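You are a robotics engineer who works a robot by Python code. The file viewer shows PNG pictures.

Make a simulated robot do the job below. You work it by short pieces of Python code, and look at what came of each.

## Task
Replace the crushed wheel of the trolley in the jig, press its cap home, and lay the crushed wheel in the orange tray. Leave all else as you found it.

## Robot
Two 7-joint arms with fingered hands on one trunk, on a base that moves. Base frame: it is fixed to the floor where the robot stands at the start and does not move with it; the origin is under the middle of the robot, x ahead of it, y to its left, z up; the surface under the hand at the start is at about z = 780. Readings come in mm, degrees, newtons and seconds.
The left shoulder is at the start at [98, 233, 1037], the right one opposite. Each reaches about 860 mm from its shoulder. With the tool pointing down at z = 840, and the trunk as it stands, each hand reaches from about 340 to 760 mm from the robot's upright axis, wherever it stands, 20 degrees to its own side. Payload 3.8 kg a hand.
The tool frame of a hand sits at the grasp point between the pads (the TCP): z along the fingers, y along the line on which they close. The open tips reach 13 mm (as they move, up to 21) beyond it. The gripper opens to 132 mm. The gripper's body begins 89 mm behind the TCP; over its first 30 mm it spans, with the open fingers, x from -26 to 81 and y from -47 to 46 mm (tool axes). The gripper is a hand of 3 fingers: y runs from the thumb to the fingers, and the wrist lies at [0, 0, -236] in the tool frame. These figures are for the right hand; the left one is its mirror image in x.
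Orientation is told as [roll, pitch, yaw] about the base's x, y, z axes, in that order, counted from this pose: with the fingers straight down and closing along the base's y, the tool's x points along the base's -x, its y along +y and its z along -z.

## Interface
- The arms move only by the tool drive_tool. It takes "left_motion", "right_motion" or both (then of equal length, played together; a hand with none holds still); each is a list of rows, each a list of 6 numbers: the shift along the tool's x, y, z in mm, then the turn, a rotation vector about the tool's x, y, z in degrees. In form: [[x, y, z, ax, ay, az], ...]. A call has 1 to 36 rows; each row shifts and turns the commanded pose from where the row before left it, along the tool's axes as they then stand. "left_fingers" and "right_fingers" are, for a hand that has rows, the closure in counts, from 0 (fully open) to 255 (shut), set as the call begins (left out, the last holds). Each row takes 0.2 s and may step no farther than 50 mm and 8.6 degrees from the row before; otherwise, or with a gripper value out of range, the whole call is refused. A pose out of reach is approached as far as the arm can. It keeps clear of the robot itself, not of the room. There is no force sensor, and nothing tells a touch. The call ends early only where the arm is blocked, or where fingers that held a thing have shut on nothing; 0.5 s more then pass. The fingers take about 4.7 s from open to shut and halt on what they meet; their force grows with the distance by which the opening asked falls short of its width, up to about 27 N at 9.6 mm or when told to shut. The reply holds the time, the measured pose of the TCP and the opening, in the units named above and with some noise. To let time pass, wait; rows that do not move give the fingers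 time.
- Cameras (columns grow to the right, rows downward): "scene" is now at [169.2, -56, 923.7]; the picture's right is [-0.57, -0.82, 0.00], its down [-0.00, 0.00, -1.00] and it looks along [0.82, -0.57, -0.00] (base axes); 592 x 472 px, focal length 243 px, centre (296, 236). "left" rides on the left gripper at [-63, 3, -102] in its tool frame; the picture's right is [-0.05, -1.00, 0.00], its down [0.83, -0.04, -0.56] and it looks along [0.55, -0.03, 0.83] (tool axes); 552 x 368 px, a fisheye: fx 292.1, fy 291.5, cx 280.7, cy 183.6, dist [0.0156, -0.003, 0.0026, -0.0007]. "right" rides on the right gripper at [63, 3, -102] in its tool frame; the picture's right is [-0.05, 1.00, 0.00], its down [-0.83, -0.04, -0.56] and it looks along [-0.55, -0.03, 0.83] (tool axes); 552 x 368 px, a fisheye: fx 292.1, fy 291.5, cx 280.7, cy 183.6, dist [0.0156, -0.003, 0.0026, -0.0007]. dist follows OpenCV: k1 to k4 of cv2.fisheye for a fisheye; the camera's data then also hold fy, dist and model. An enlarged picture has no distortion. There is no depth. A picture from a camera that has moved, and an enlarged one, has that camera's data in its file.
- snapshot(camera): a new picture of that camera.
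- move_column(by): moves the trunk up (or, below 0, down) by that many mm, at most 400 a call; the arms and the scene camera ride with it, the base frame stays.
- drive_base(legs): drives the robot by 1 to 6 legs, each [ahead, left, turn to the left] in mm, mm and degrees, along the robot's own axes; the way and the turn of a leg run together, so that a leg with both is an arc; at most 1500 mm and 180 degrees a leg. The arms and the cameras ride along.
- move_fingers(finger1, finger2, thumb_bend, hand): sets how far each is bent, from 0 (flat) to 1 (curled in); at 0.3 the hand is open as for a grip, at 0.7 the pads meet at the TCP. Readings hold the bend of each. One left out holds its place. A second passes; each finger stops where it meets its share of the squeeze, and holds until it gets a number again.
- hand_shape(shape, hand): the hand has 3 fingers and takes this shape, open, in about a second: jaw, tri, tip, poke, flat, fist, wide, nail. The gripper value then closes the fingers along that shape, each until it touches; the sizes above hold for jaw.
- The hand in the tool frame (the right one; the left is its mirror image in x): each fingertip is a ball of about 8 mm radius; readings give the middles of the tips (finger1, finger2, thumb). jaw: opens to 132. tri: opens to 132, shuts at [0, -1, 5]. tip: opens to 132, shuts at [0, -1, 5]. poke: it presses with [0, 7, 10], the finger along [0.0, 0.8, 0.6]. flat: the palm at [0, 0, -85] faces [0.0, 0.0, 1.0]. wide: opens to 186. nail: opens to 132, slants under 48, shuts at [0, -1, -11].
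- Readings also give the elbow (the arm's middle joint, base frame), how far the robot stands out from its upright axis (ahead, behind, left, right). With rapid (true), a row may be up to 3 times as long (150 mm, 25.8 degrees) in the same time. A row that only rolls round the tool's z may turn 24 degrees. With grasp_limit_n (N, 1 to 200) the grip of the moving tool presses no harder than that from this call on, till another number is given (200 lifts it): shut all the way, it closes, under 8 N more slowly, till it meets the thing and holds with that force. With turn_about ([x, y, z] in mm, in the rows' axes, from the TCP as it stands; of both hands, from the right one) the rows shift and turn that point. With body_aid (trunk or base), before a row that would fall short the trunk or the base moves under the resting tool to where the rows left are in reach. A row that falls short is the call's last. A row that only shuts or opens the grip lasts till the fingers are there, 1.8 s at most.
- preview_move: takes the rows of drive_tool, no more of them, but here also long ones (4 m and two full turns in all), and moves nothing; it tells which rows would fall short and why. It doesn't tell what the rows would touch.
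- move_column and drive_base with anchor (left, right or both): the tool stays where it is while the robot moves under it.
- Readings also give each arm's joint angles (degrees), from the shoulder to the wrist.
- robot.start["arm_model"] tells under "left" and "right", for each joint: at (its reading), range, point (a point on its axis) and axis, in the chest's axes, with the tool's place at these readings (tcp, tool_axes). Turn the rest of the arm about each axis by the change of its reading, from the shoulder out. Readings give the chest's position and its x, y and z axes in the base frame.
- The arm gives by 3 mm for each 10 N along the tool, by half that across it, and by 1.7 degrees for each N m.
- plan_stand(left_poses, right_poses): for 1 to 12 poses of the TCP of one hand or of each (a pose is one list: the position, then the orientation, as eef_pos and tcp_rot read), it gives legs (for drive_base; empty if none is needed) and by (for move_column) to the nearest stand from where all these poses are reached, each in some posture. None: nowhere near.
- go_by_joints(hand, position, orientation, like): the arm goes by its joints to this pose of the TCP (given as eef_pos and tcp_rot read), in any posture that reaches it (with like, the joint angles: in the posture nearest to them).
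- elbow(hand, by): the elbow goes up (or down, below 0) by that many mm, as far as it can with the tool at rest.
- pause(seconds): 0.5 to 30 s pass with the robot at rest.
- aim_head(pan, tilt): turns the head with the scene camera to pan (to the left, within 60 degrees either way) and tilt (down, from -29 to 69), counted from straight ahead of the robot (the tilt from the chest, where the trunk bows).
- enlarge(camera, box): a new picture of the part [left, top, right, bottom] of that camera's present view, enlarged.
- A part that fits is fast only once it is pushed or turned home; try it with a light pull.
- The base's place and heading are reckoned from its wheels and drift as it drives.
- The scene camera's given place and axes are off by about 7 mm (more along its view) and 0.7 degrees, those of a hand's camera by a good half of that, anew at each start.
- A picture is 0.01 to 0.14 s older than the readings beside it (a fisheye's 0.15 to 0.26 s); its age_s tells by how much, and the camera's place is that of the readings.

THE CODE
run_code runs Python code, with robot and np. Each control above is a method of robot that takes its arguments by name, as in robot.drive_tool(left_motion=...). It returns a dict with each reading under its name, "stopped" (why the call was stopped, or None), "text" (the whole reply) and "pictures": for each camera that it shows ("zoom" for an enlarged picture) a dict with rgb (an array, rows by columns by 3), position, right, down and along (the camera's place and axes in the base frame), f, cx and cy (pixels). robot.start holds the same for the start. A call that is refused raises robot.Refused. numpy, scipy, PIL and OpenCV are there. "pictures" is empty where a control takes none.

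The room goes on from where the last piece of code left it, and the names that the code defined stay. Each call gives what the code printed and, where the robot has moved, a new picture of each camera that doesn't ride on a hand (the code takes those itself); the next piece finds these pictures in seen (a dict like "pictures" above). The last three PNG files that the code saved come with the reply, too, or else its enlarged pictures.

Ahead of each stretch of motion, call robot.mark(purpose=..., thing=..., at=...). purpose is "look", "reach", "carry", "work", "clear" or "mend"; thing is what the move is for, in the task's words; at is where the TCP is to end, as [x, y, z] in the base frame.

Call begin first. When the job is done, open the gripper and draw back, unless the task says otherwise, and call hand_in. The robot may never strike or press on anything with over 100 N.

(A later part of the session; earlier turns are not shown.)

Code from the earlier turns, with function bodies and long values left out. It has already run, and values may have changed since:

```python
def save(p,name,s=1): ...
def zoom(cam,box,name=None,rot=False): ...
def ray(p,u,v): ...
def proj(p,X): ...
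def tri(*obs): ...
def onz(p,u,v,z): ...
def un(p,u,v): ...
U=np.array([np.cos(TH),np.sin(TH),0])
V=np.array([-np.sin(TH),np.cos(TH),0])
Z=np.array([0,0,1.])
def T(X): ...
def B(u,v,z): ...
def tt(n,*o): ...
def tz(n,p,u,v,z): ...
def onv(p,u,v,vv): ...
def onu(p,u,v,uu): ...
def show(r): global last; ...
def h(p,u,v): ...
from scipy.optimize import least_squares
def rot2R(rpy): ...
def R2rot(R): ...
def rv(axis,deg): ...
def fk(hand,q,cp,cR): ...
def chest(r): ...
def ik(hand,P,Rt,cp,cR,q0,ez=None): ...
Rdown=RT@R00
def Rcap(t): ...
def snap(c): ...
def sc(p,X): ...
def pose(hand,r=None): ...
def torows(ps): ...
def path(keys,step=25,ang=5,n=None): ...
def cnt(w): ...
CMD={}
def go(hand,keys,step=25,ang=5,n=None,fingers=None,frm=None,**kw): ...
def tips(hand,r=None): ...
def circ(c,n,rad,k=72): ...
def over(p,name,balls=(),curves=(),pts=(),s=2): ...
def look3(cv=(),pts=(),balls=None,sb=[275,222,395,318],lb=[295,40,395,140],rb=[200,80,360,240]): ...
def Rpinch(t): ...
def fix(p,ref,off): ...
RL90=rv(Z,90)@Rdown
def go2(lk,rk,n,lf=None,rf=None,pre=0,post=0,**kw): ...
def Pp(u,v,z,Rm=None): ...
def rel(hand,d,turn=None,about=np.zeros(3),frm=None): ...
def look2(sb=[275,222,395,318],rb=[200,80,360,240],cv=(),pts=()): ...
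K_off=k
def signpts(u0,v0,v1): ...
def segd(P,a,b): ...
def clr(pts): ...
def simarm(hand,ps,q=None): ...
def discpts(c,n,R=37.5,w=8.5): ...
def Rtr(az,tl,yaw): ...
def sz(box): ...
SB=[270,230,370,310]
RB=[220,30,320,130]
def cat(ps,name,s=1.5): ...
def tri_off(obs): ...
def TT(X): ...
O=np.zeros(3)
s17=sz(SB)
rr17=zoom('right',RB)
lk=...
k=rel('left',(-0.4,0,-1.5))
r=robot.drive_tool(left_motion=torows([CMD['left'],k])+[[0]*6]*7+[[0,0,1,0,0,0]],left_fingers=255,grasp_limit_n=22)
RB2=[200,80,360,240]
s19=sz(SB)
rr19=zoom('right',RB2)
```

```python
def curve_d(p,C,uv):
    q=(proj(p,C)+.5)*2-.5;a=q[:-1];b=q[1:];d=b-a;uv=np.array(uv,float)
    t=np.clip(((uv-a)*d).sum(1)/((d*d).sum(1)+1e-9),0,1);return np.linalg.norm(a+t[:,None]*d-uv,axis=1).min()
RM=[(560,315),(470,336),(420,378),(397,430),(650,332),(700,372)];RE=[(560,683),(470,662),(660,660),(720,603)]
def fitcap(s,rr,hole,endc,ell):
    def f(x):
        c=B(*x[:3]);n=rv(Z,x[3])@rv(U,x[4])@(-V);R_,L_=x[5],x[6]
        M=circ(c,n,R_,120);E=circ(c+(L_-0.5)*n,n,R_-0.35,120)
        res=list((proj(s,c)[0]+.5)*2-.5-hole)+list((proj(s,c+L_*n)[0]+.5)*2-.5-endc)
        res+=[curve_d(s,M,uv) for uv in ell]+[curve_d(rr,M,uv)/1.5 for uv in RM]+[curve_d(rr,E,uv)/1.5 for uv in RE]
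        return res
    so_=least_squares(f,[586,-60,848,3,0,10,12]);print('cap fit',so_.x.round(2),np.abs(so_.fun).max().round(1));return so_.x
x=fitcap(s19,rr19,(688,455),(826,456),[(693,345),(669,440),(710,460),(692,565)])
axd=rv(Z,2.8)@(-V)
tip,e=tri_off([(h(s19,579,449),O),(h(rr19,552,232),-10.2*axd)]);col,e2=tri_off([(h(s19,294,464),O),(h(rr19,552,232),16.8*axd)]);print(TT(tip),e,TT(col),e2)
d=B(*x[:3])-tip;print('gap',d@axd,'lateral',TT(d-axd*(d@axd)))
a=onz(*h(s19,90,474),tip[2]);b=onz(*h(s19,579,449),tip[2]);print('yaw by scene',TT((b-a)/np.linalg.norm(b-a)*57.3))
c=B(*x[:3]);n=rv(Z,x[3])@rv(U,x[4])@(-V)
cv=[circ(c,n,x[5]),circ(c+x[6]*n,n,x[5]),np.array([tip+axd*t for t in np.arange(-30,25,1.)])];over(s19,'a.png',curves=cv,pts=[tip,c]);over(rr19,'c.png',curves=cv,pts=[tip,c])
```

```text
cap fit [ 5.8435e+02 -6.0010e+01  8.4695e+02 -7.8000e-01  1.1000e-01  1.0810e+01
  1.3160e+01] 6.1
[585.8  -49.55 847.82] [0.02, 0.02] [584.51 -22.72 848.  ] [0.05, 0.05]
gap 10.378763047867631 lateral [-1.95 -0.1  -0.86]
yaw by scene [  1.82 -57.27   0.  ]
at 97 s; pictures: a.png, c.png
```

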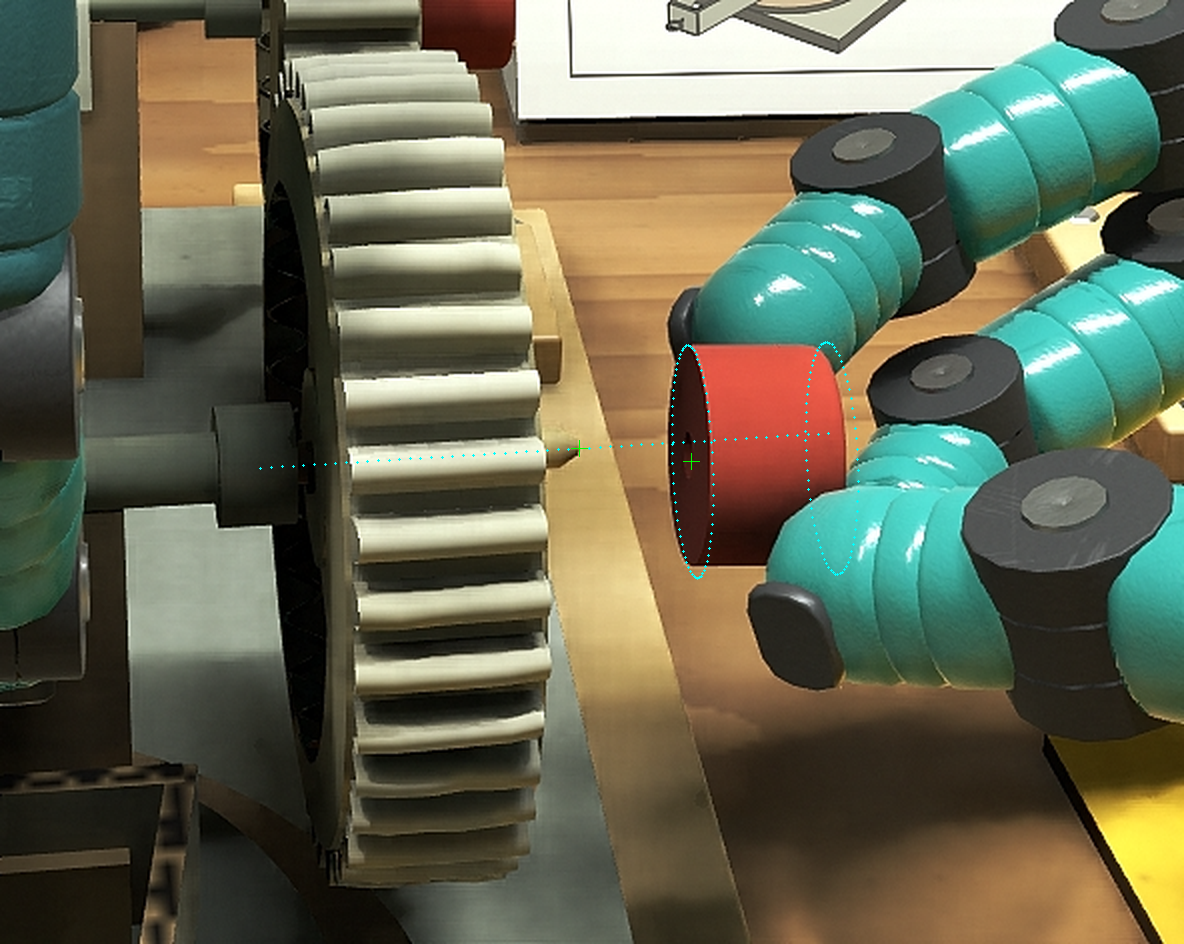

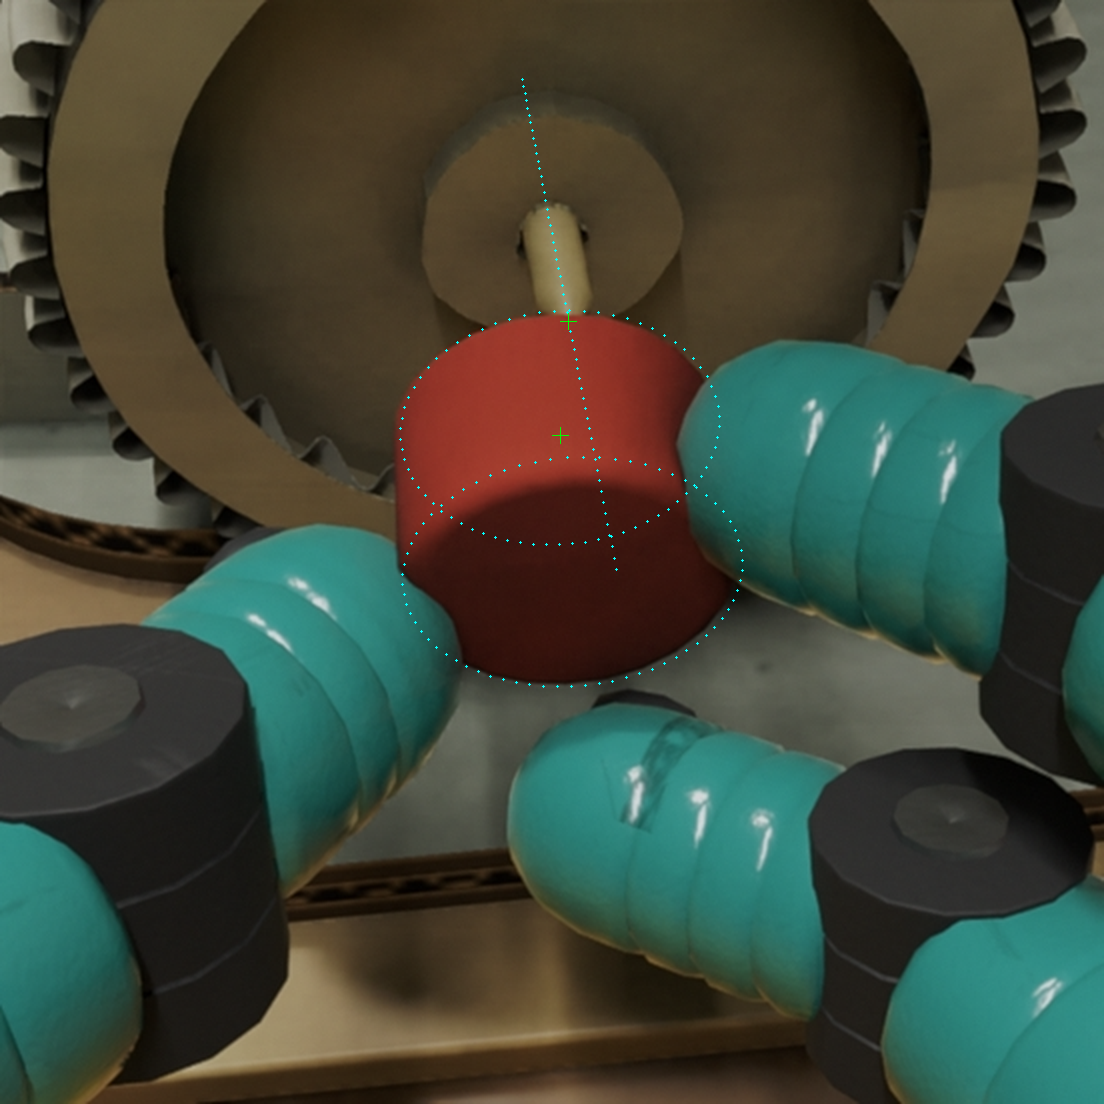

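```python
axd=rv(Z,2.2)@(-V)
tip,_=tri_off([(h(s19,579,449),O),(h(rr19,552,232),-10.2*axd)])
c,e=tri_off([(h(s19,688,455),O),(h(rr19,557,435),O)]);d=c-tip;lat=TT(d-axd*(d@axd));print(d@axd,lat,e)
p,Rm=pose('right');mouth_t=Rm.T@(c-p)
robot.mark(purpose='carry',thing='cap onto the axle',at=rel('right',(1.2,20,0))[0].tolist())
r=go('right',[rel('right',(-lat[0]-0.3,7.5,-lat[2]),rv(Z,2.5),mouth_t)],n=4)
s20=sz(SB);rr20=zoom('right',RB2);save(s20,'a.png',2);save(rr20,'c.png',2)
```

```text
10.26344310183672 [-1.8  -0.07 -0.5 ] [0.37, 0.37]
stopped None t 98.6
left T [584.   17.7 844. ] rot [0.2, 0.4, 68.0] w 4.5 elbowT [ 542.   282.3 1213.1] q [120.0, 40.6, -103.1, 106.1, -81.3, 62.4, 86.7] tips [[-11.7, 9.1, 6.1], [13.3, 8.9, 5.3], [-0.4, -9.2, 2.7]]
right T [583.6 -70.1 845.4] rot [-6.8, 71.2, -119.0] w 10.2 elbowT [ 445.2 -469.5 1119.1] q [90.6, 69.8, -106.8, 105.3, 18.9, 34.3, 135.5] tips [[11.6, 16.9, 4.8], [-11.8, 5.5, 2.0], [-0.1, -12.7, 4.0]]
base [147.8, -62.0, -22.4] chest [167.8, -67.6, 1129.1] [0.8684, -0.3609, -0.3401] head [-3.0, 25.0] trunk [-426.0, 55.0] out [486.0, 280.0, 352.0, 547.0]
err [-1.2 -0.8 -0.5] [ 0.2  0.2 -0.1]
at 99 s; pictures: scene, a.png, c.png
```

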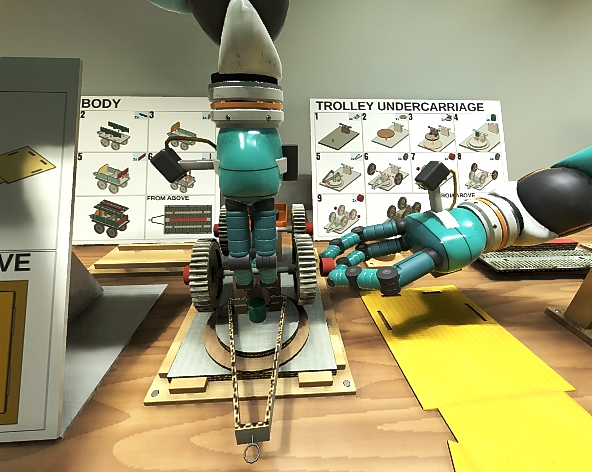

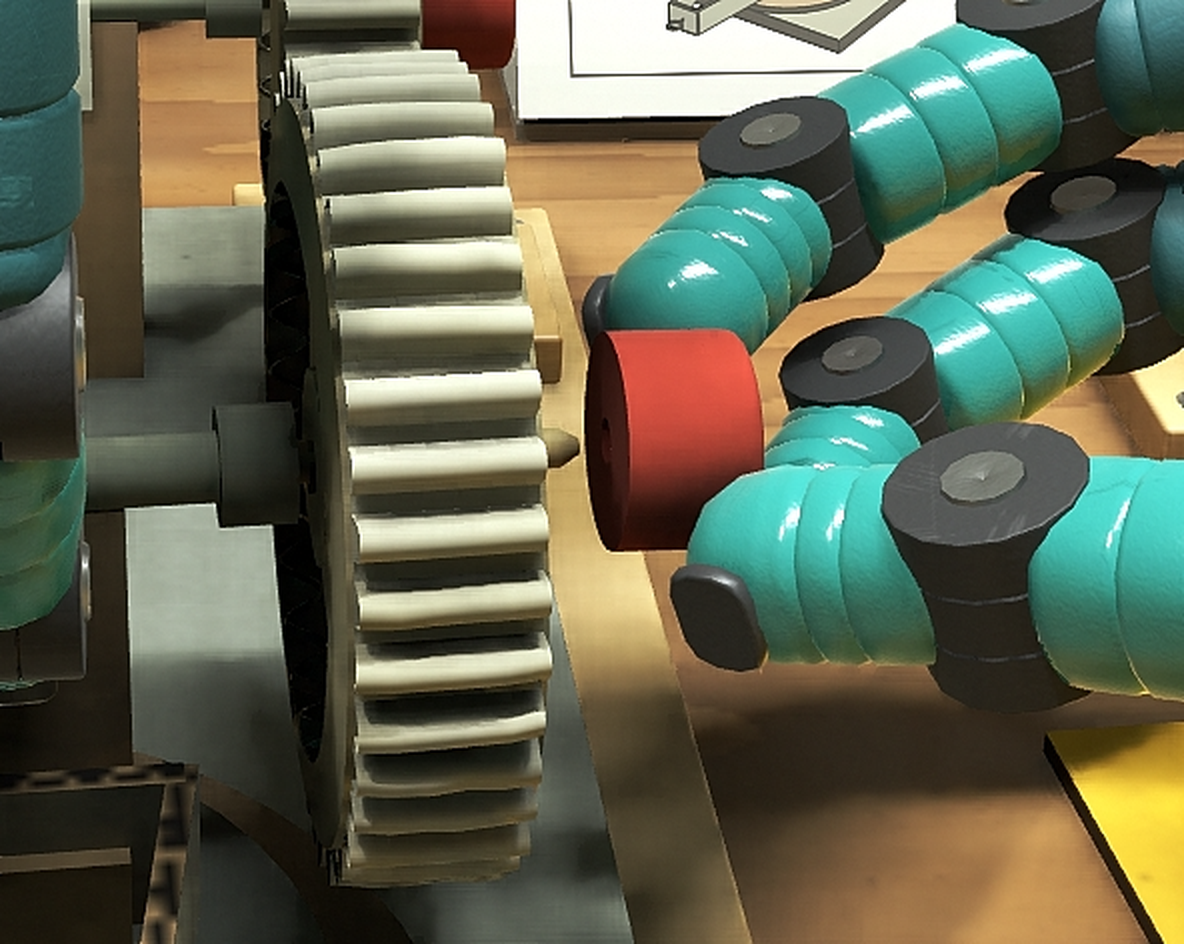

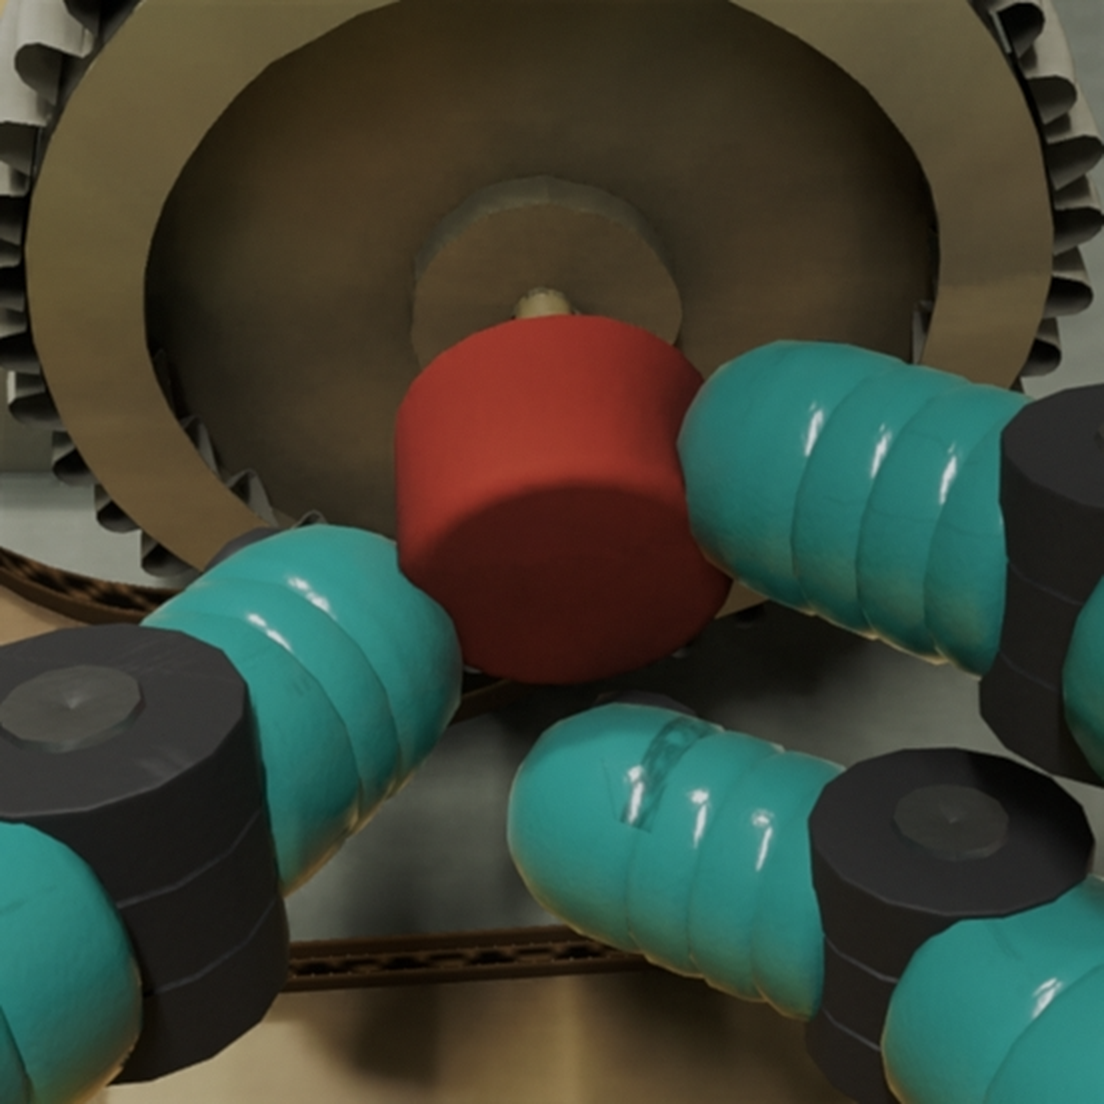

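```python
r=go('right',[rel('right',(0.1,2,-0.7)),rel('right',(0,6.5,-0.7))],n=5)
s21=sz(SB);rr21=zoom('right',RB2);save(s21,'a.png',2);save(rr21,'c.png',2)
```

```text
stopped None t 99.9
left T [584.   17.7 844. ] rot [0.2, 0.4, 68.0] w 4.5 elbowT [ 542.   282.3 1213.1] q [120.0, 40.6, -103.1, 106.1, -81.3, 62.4, 86.7] tips [[-11.7, 9.1, 6.1], [13.3, 8.9, 5.3], [-0.4, -9.2, 2.7]]
right T [585.2 -63.8 844.1] rot [-6.8, 71.2, -119.0] w 10.2 elbowT [ 449.  -469.6 1117.7] q [90.5, 69.0, -106.4, 105.3, 19.3, 33.5, 135.4] tips [[11.6, 16.9, 4.8], [-11.8, 5.5, 2.0], [-0.1, -12.7, 4.0]]
base [147.8, -62.1, -22.4] chest [167.8, -67.6, 1129.1] [0.8684, -0.3609, -0.3401] head [-3.0, 25.0] trunk [-426.0, 55.0] out [486.0, 280.0, 352.0, 544.0]
err [ 0.4 -1.1 -1.1] [ 0.2  0.2 -0.1]
at 100 s; pictures: scene, a.png, c.png
```

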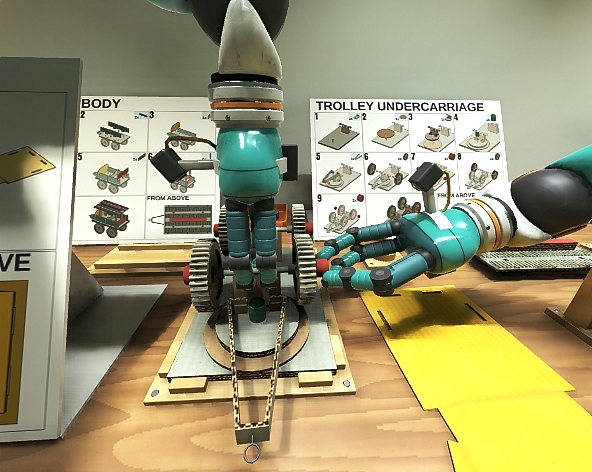

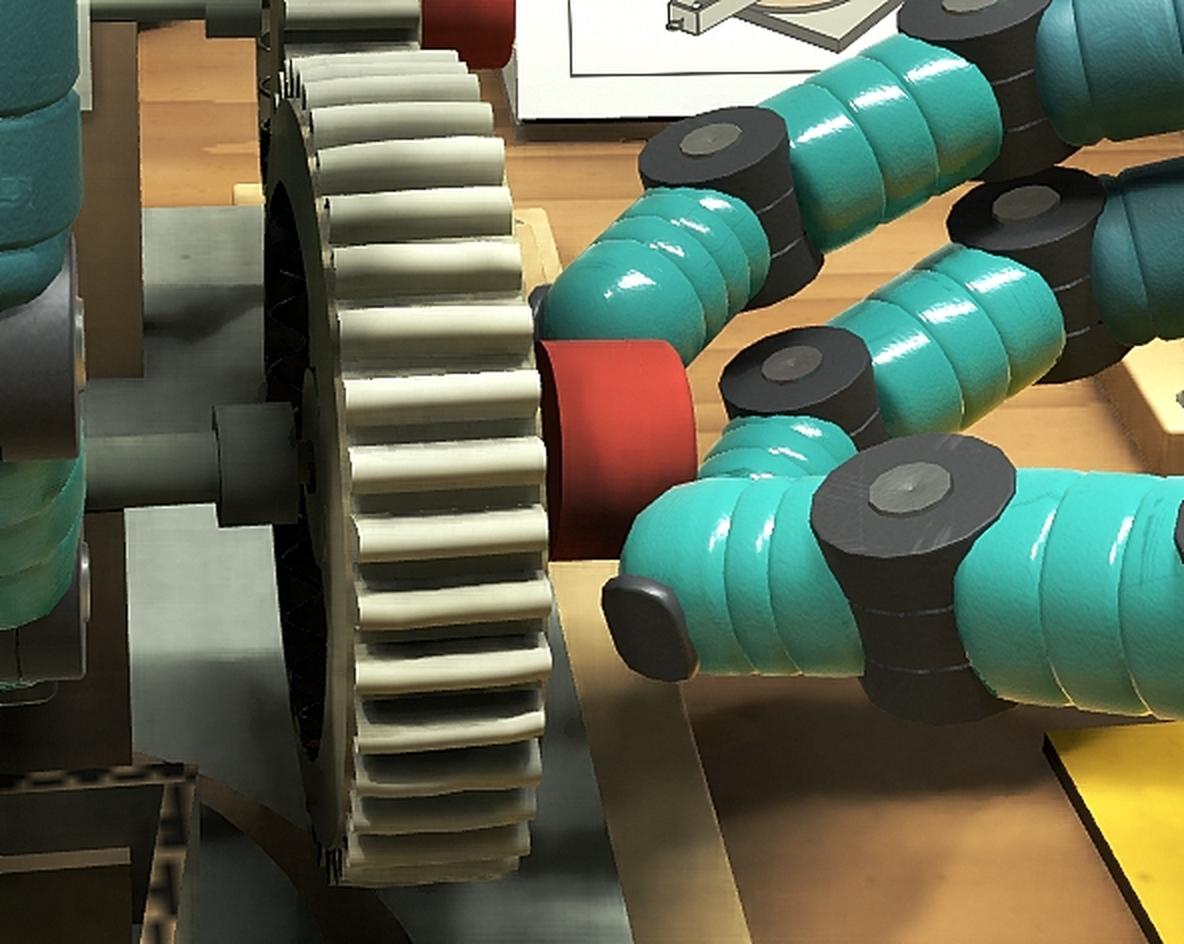

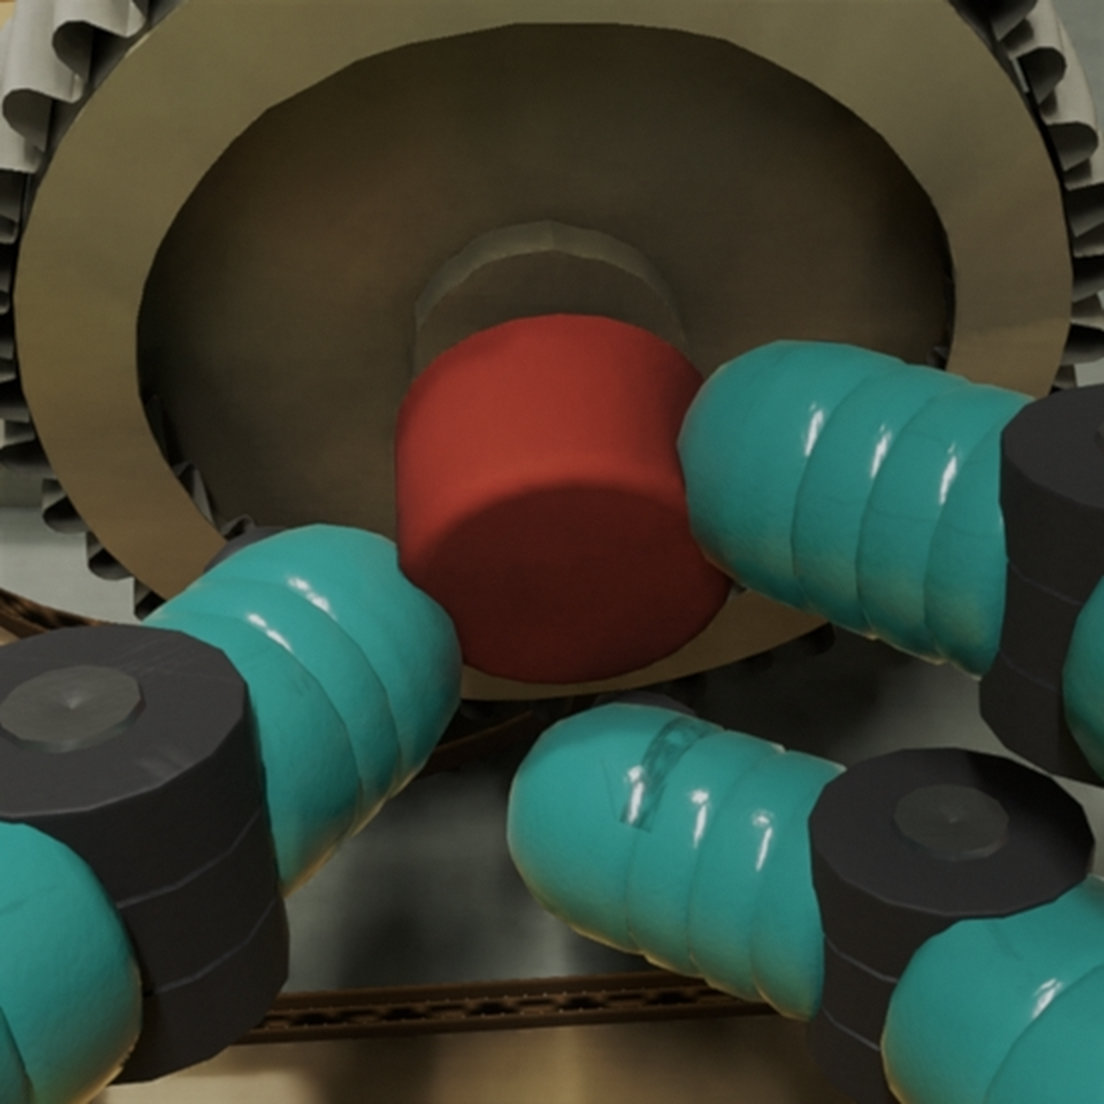

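```python
k=rel('right',(-0.3,5.5,0.1))
robot.mark(purpose='work',thing='cap (press it home)',at=k[0].tolist())
r=go('right',[k],n=5)
s22=sz(SB);rr22=zoom('right',RB2);save(s22,'a.png',2);save(rr22,'c.png',2)
```

```text
stopped None t 101.0
left T [584.   17.9 844. ] rot [0.2, 0.3, 68.0] w 4.5 elbowT [ 542.   282.3 1213.1] q [120.0, 40.6, -103.1, 106.1, -81.3, 62.4, 86.7] tips [[-11.7, 9.1, 6.1], [13.3, 8.9, 5.3], [-0.4, -9.2, 2.7]]
right T [585.  -58.6 843.1] rot [-6.7, 71.2, -119.0] w 10.5 elbowT [ 453.7 -469.  1117.6] q [90.5, 68.5, -106.1, 105.5, 19.5, 32.7, 135.4] tips [[11.6, 16.9, 4.8], [-11.8, 5.5, 2.0], [-0.1, -12.7, 4.0]]
base [147.8, -62.1, -22.4] chest [167.7, -67.7, 1129.2] [0.8684, -0.3609, -0.3401] head [-3.0, 25.0] trunk [-426.0, 55.0] out [486.0, 280.0, 352.0, 542.0]
err [ 0.4 -1.4 -2.2] [ 0.2  0.2 -0.2]
at 101 s; pictures: scene, a.png, c.png
```

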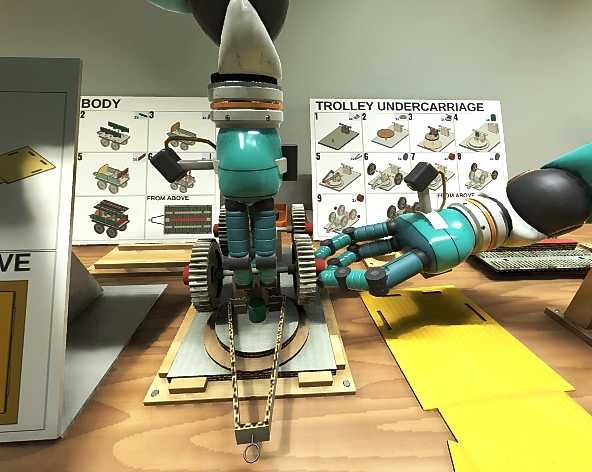

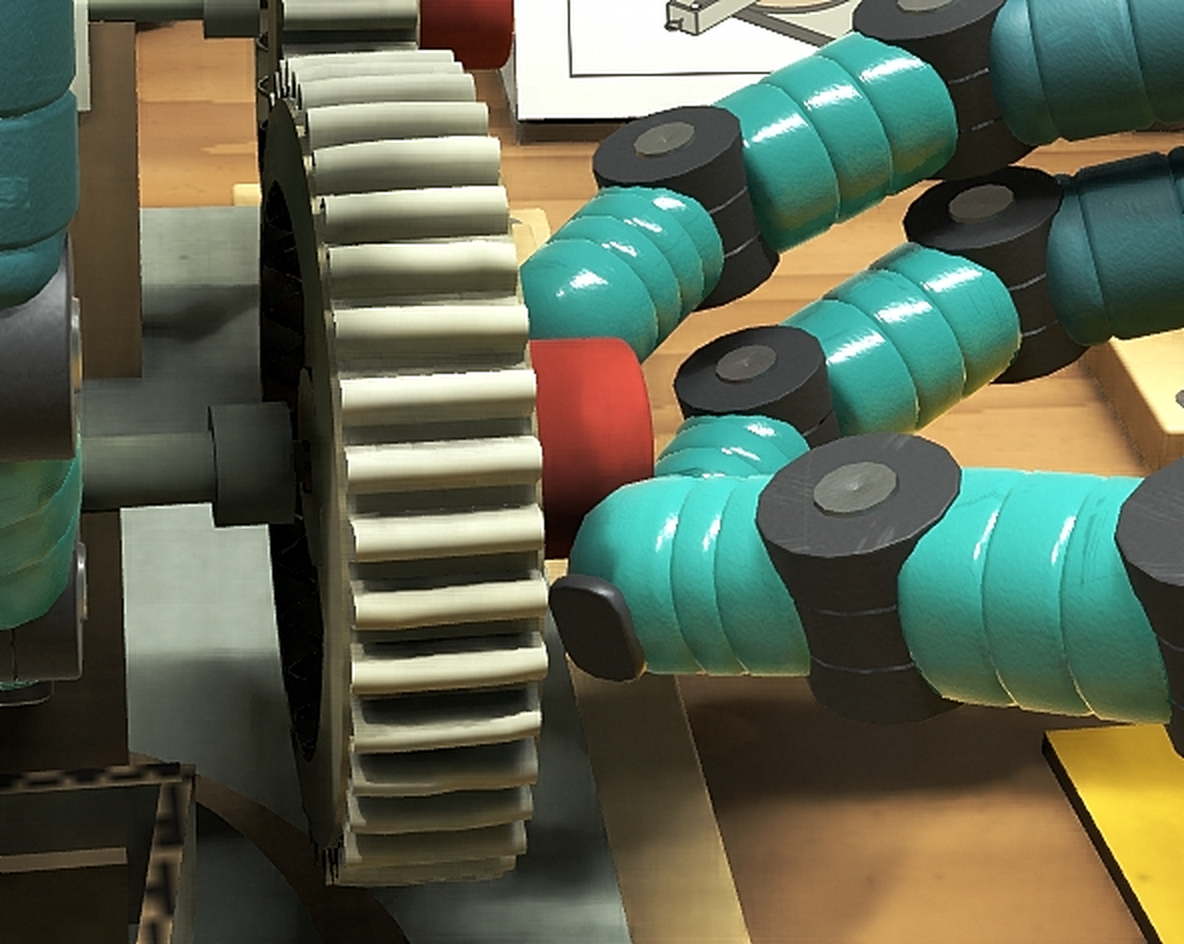

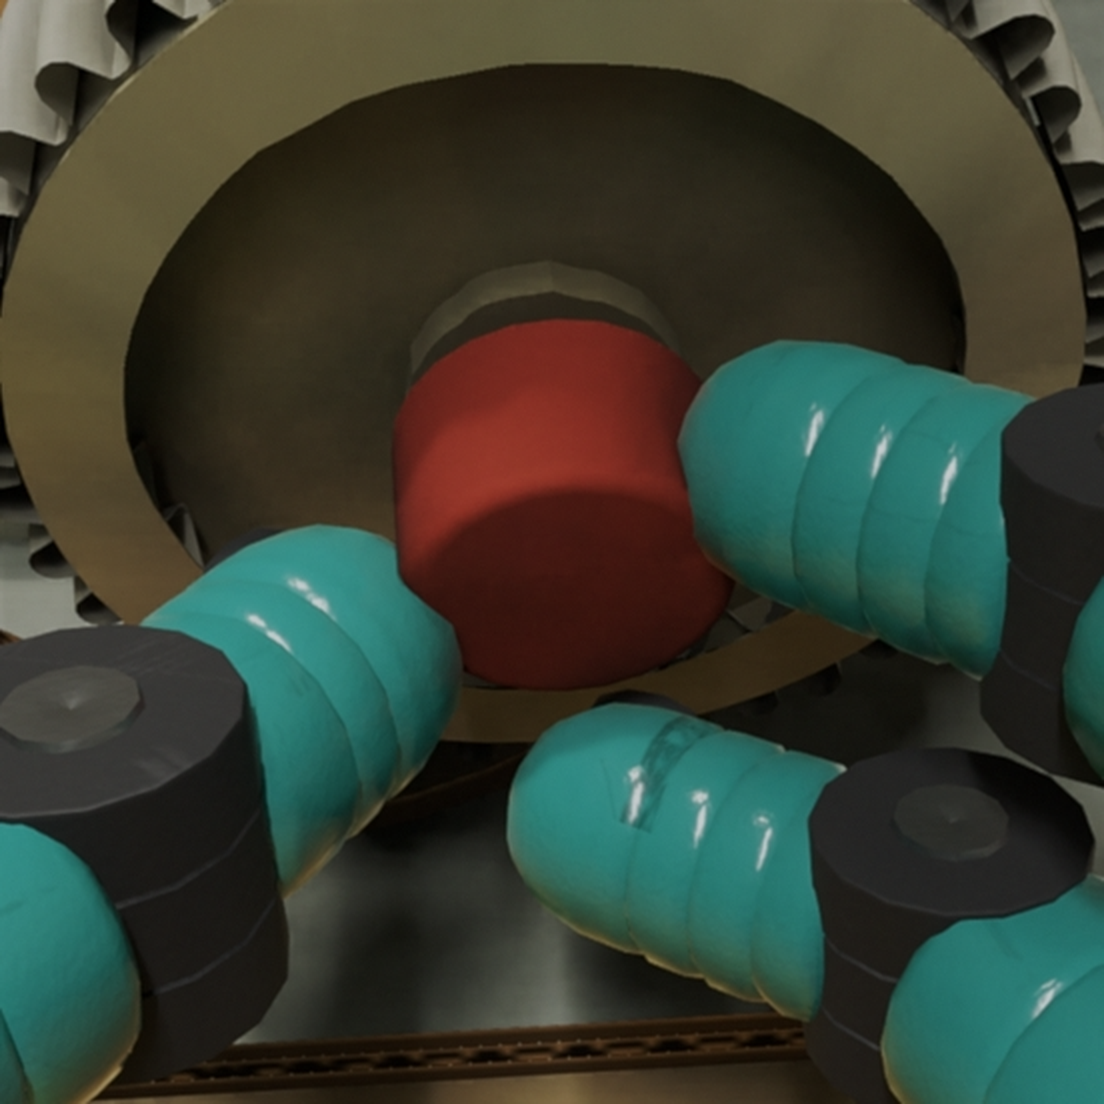

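```python
def seat(s):
    """collar's inner edge to the cap's outer edge, in px of the doubled picture"""
    im=np.asarray(s['rgb']).astype(float);red=(im[...,0]>1.9*im[...,1])&(im[...,0]>1.9*im[...,2])&(im[...,0]>60)
    rows=np.where(red[120:330,230:380].sum(1)>15)[0]+120;y=rows.min()+55
    xs=[np.where(red[yy,:400])[0].max() for yy in range(y-8,y+8)]
    return rows.min()*2,np.mean(xs)*2+1
r=go('right',[rel('right',(-0.1,2.0,0))],n=3)
s23=sz(SB);rr23=zoom('right',RB2);save(s23,'a.png',2);save(rr23,'c.png',2);print(seat(s22),seat(s23))
```

```text
stopped None t 101.7
left T [582.8  18.2 843.9] rot [0.2, 0.3, 68.0] w 4.5 elbowT [ 541.6  284.8 1212.3] q [120.0, 40.7, -103.2, 106.2, -81.3, 62.5, 86.7] tips [[-11.7, 9.1, 6.1], [13.3, 8.9, 5.3], [-0.4, -9.2, 2.7]]
right T [585.9 -57.8 844.5] rot [-6.7, 71.1, -119.0] w 10.0 elbowT [ 454.7 -462.6 1117.5] q [90.6, 68.4, -106.0, 105.6, 19.6, 32.3, 135.5] tips [[11.6, 16.9, 4.8], [-11.8, 4.6, 2.5], [-0.1, -12.7, 4.0]]
base [147.8, -62.1, -22.4] chest [167.7, -67.7, 1129.1] [0.8684, -0.3609, -0.3402] head [-3.0, 25.0] trunk [-426.0, 55.0] out [486.0, 280.0, 353.0, 541.0]
err [ 1.5 -2.6 -0.8] [ 0.1  0.2 -0.2]
(np.int64(340), np.float64(653.0)) (np.int64(334), np.float64(636.25))
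at 102 s; pictures: scene, a.png, c.png
```

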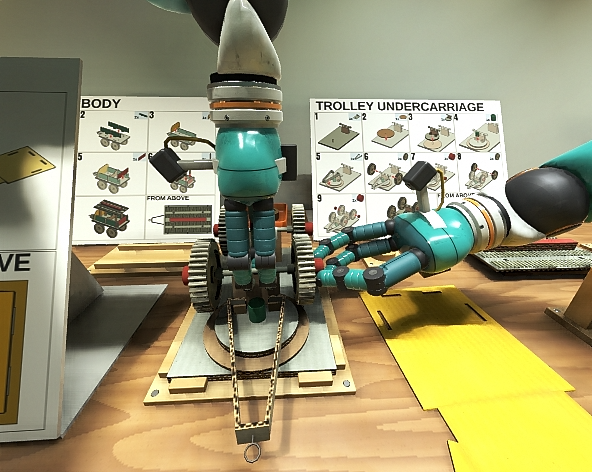

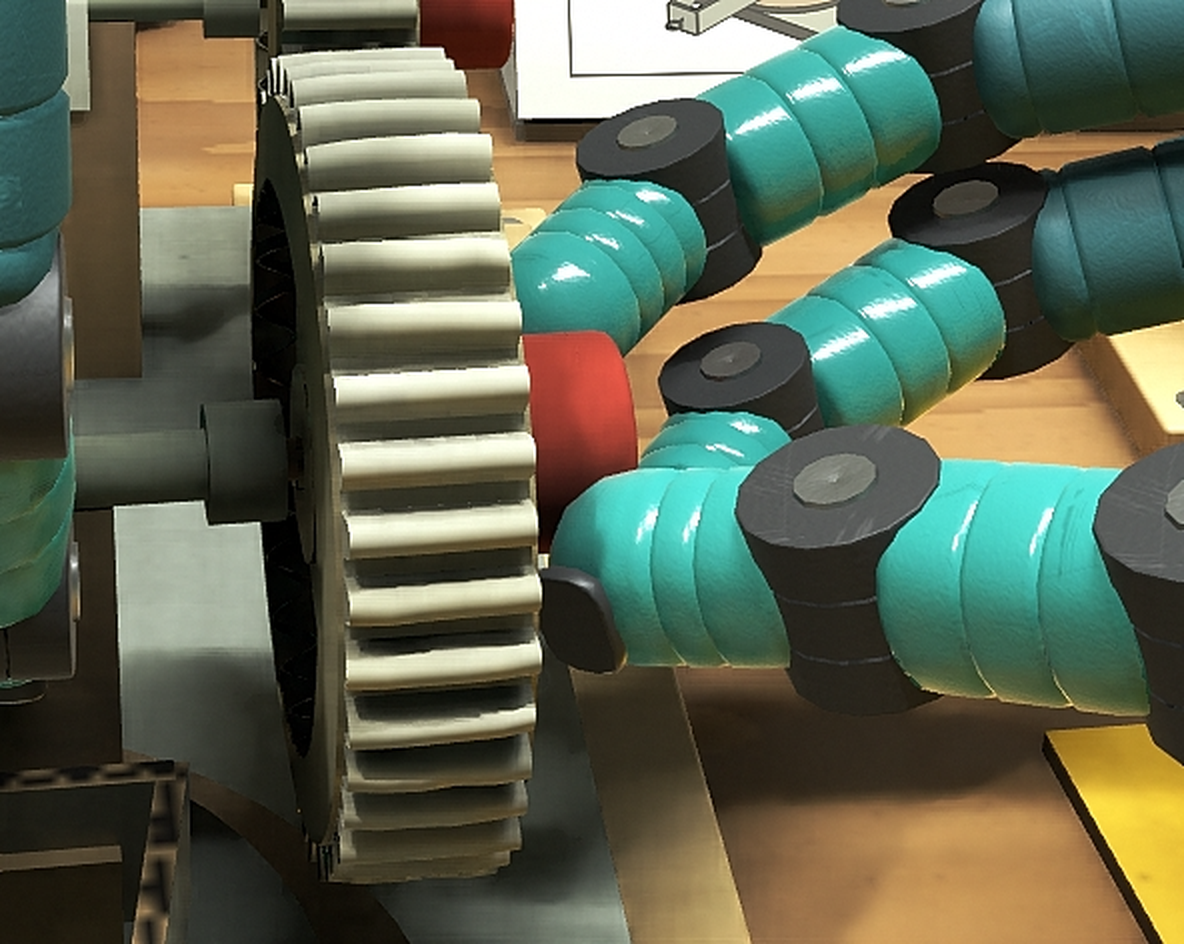

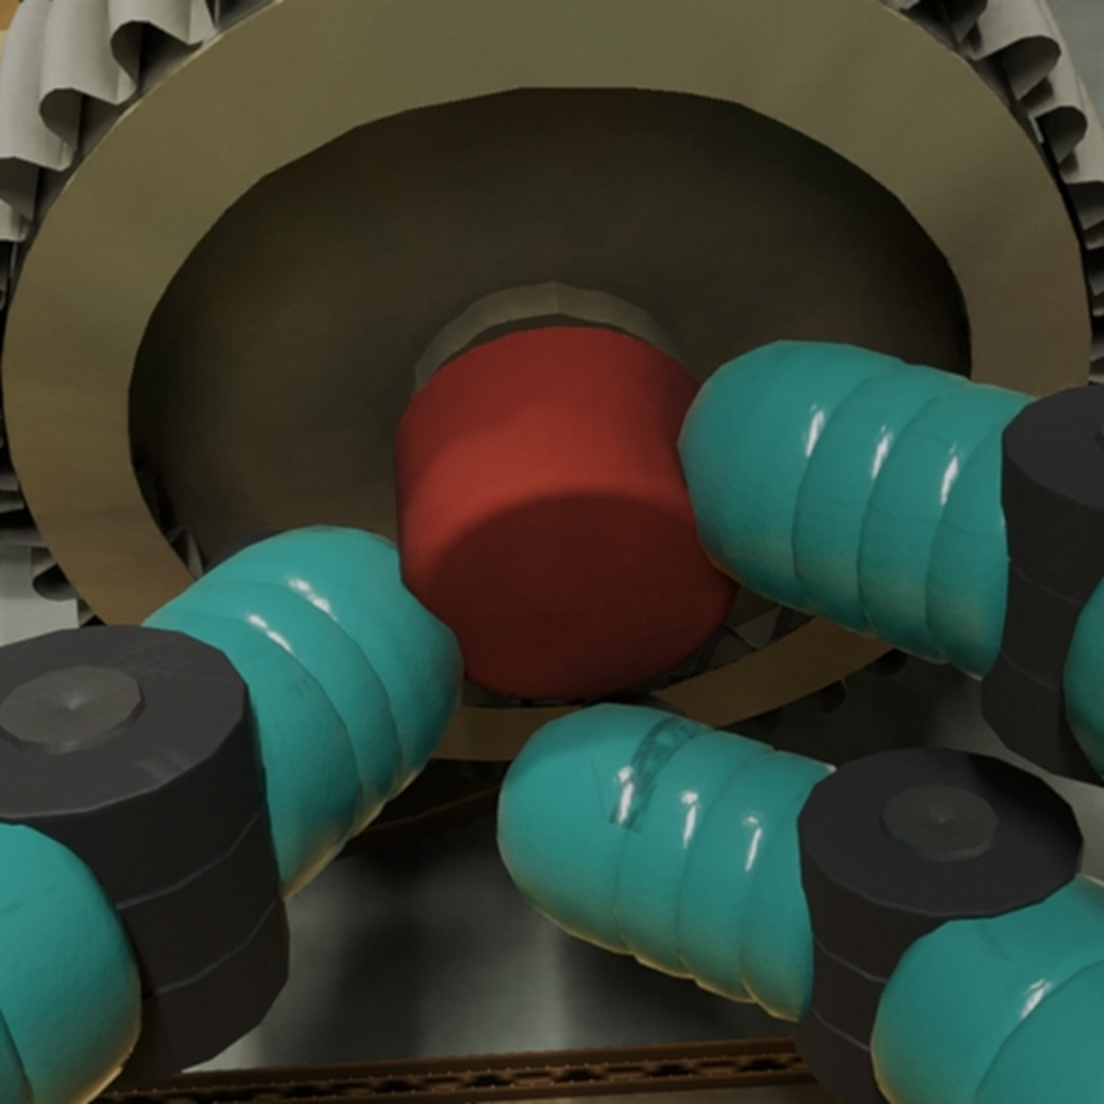

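```python
r=go('right',[rel('right',(-0.4,1.8,0))],n=3)
s24=sz(SB);rr24=zoom('right',RB2);save(s24,'a.png',2);save(rr24,'c.png',2);print(seat(s24))
```

```text
stopped None t 102.9
left T [582.7  18.7 843.8] rot [0.2, 0.2, 68.1] w 4.5 elbowT [ 541.6  284.8 1212.3] q [120.0, 40.7, -103.2, 106.2, -81.3, 62.5, 86.8] tips [[-11.7, 9.1, 6.1], [13.3, 8.9, 5.3], [-0.4, -9.2, 2.7]]
right T [585.5 -55.4 843.4] rot [-6.7, 71.1, -119.0] w 10.0 elbowT [ 454.7 -462.6 1117.5] q [90.5, 68.3, -105.9, 105.7, 19.7, 32.1, 135.4] tips [[11.6, 16.9, 4.8], [-11.8, 4.6, 2.5], [-0.1, -12.7, 4.0]]
base [147.8, -62.1, -22.4] chest [167.6, -67.8, 1129.2] [0.8684, -0.3609, -0.34] head [-3.0, 25.0] trunk [-426.0, 55.0] out [485.0, 280.0, 353.0, 541.0]
err [ 1.4 -2.  -1.9] [ 0.1  0.2 -0.2]
(np.int64(334), np.float64(628.875))
at 103 s; pictures: scene, a.png, c.png
```

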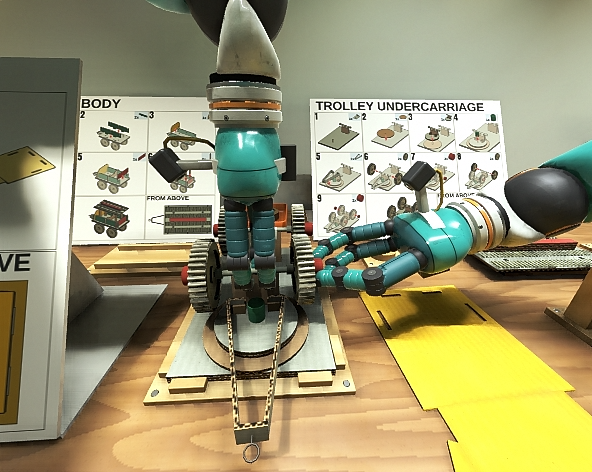

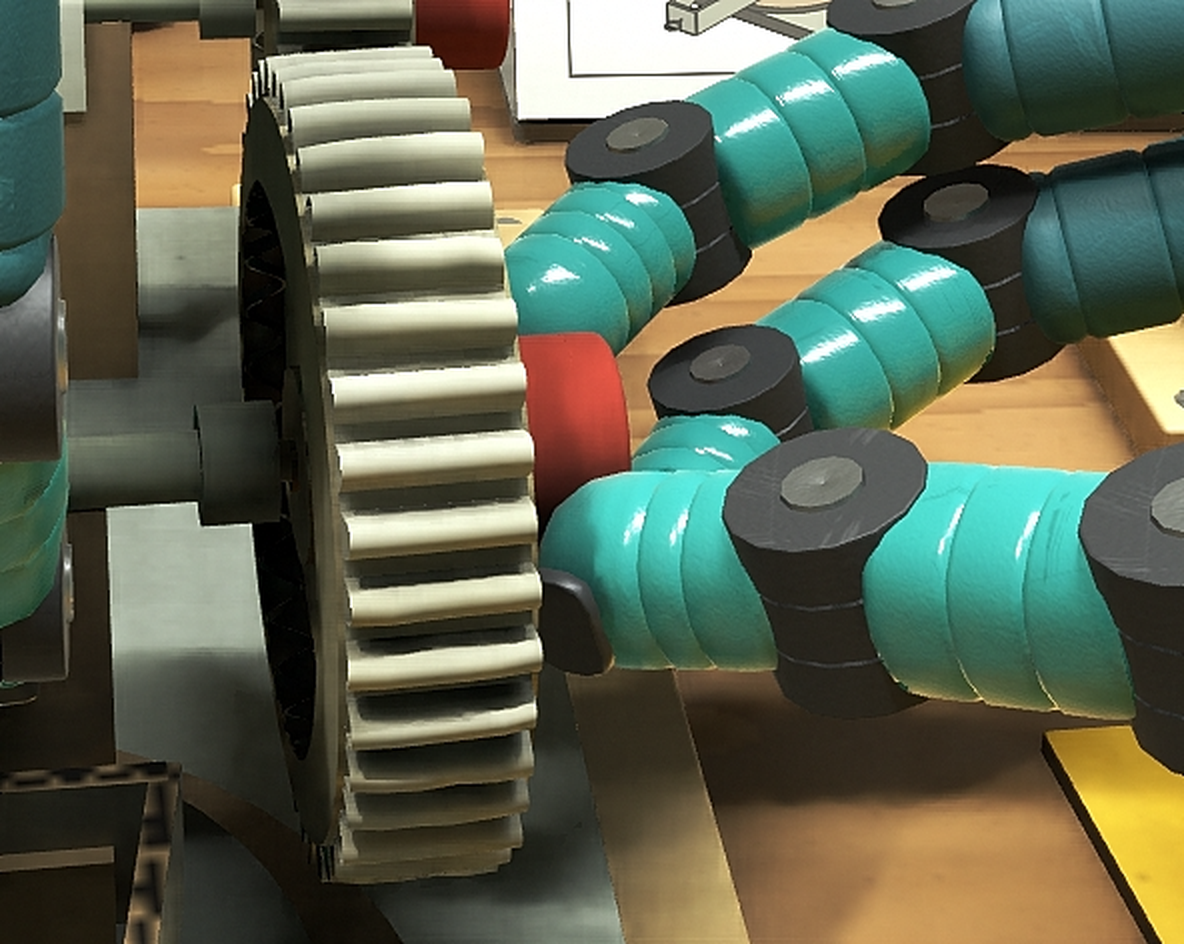

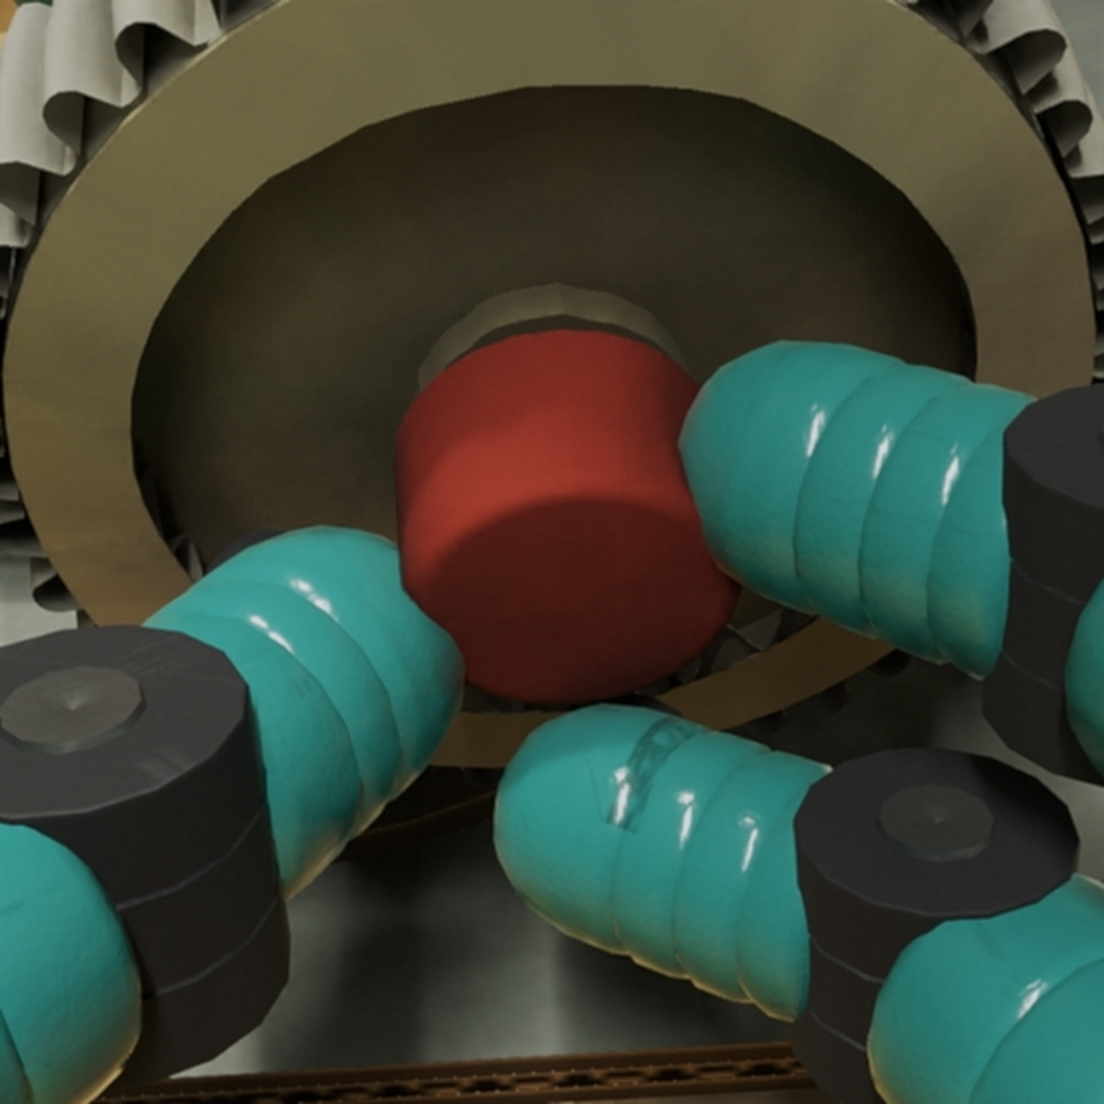

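```python
k=rel('right',(0.3,-4.8,0))
robot.mark(purpose='work',thing='cap (check it with a light pull)',at=k[0].tolist())
r=go('right',[k],n=5)
s25=sz(SB);rr25=zoom('right',RB2);save(s25,'a.png',2);save(rr25,'c.png',2);print(seat(s25))
```

```text
stopped None t 104.0
left T [582.7  18.1 843.9] rot [0.2, 0.2, 68.1] w 4.5 elbowT [ 541.4  282.2 1214.1] q [120.0, 40.6, -103.1, 106.1, -81.2, 62.5, 86.8] tips [[-11.7, 9.1, 6.1], [13.3, 8.9, 5.3], [-0.4, -9.2, 2.7]]
right T [585.2 -58.7 844.8] rot [-6.8, 71.2, -119.0] w 10.0 elbowT [ 453.3 -467.5 1113.4] q [90.5, 68.5, -106.1, 105.6, 19.5, 32.7, 135.4] tips [[11.6, 16.9, 4.8], [-11.8, 4.6, 2.5], [-0.1, -12.7, 4.0]]
base [147.8, -62.0, -22.4] chest [167.8, -67.6, 1129.1] [0.8684, -0.3609, -0.3402] head [-3.0, 25.0] trunk [-426.0, 55.0] out [486.0, 280.0, 352.0, 542.0]
err [ 0.8 -0.4 -0.5] [ 0.2  0.2 -0.1]
(np.int64(336), np.float64(638.125))
at 104 s; pictures: scene, a.png, c.png
```

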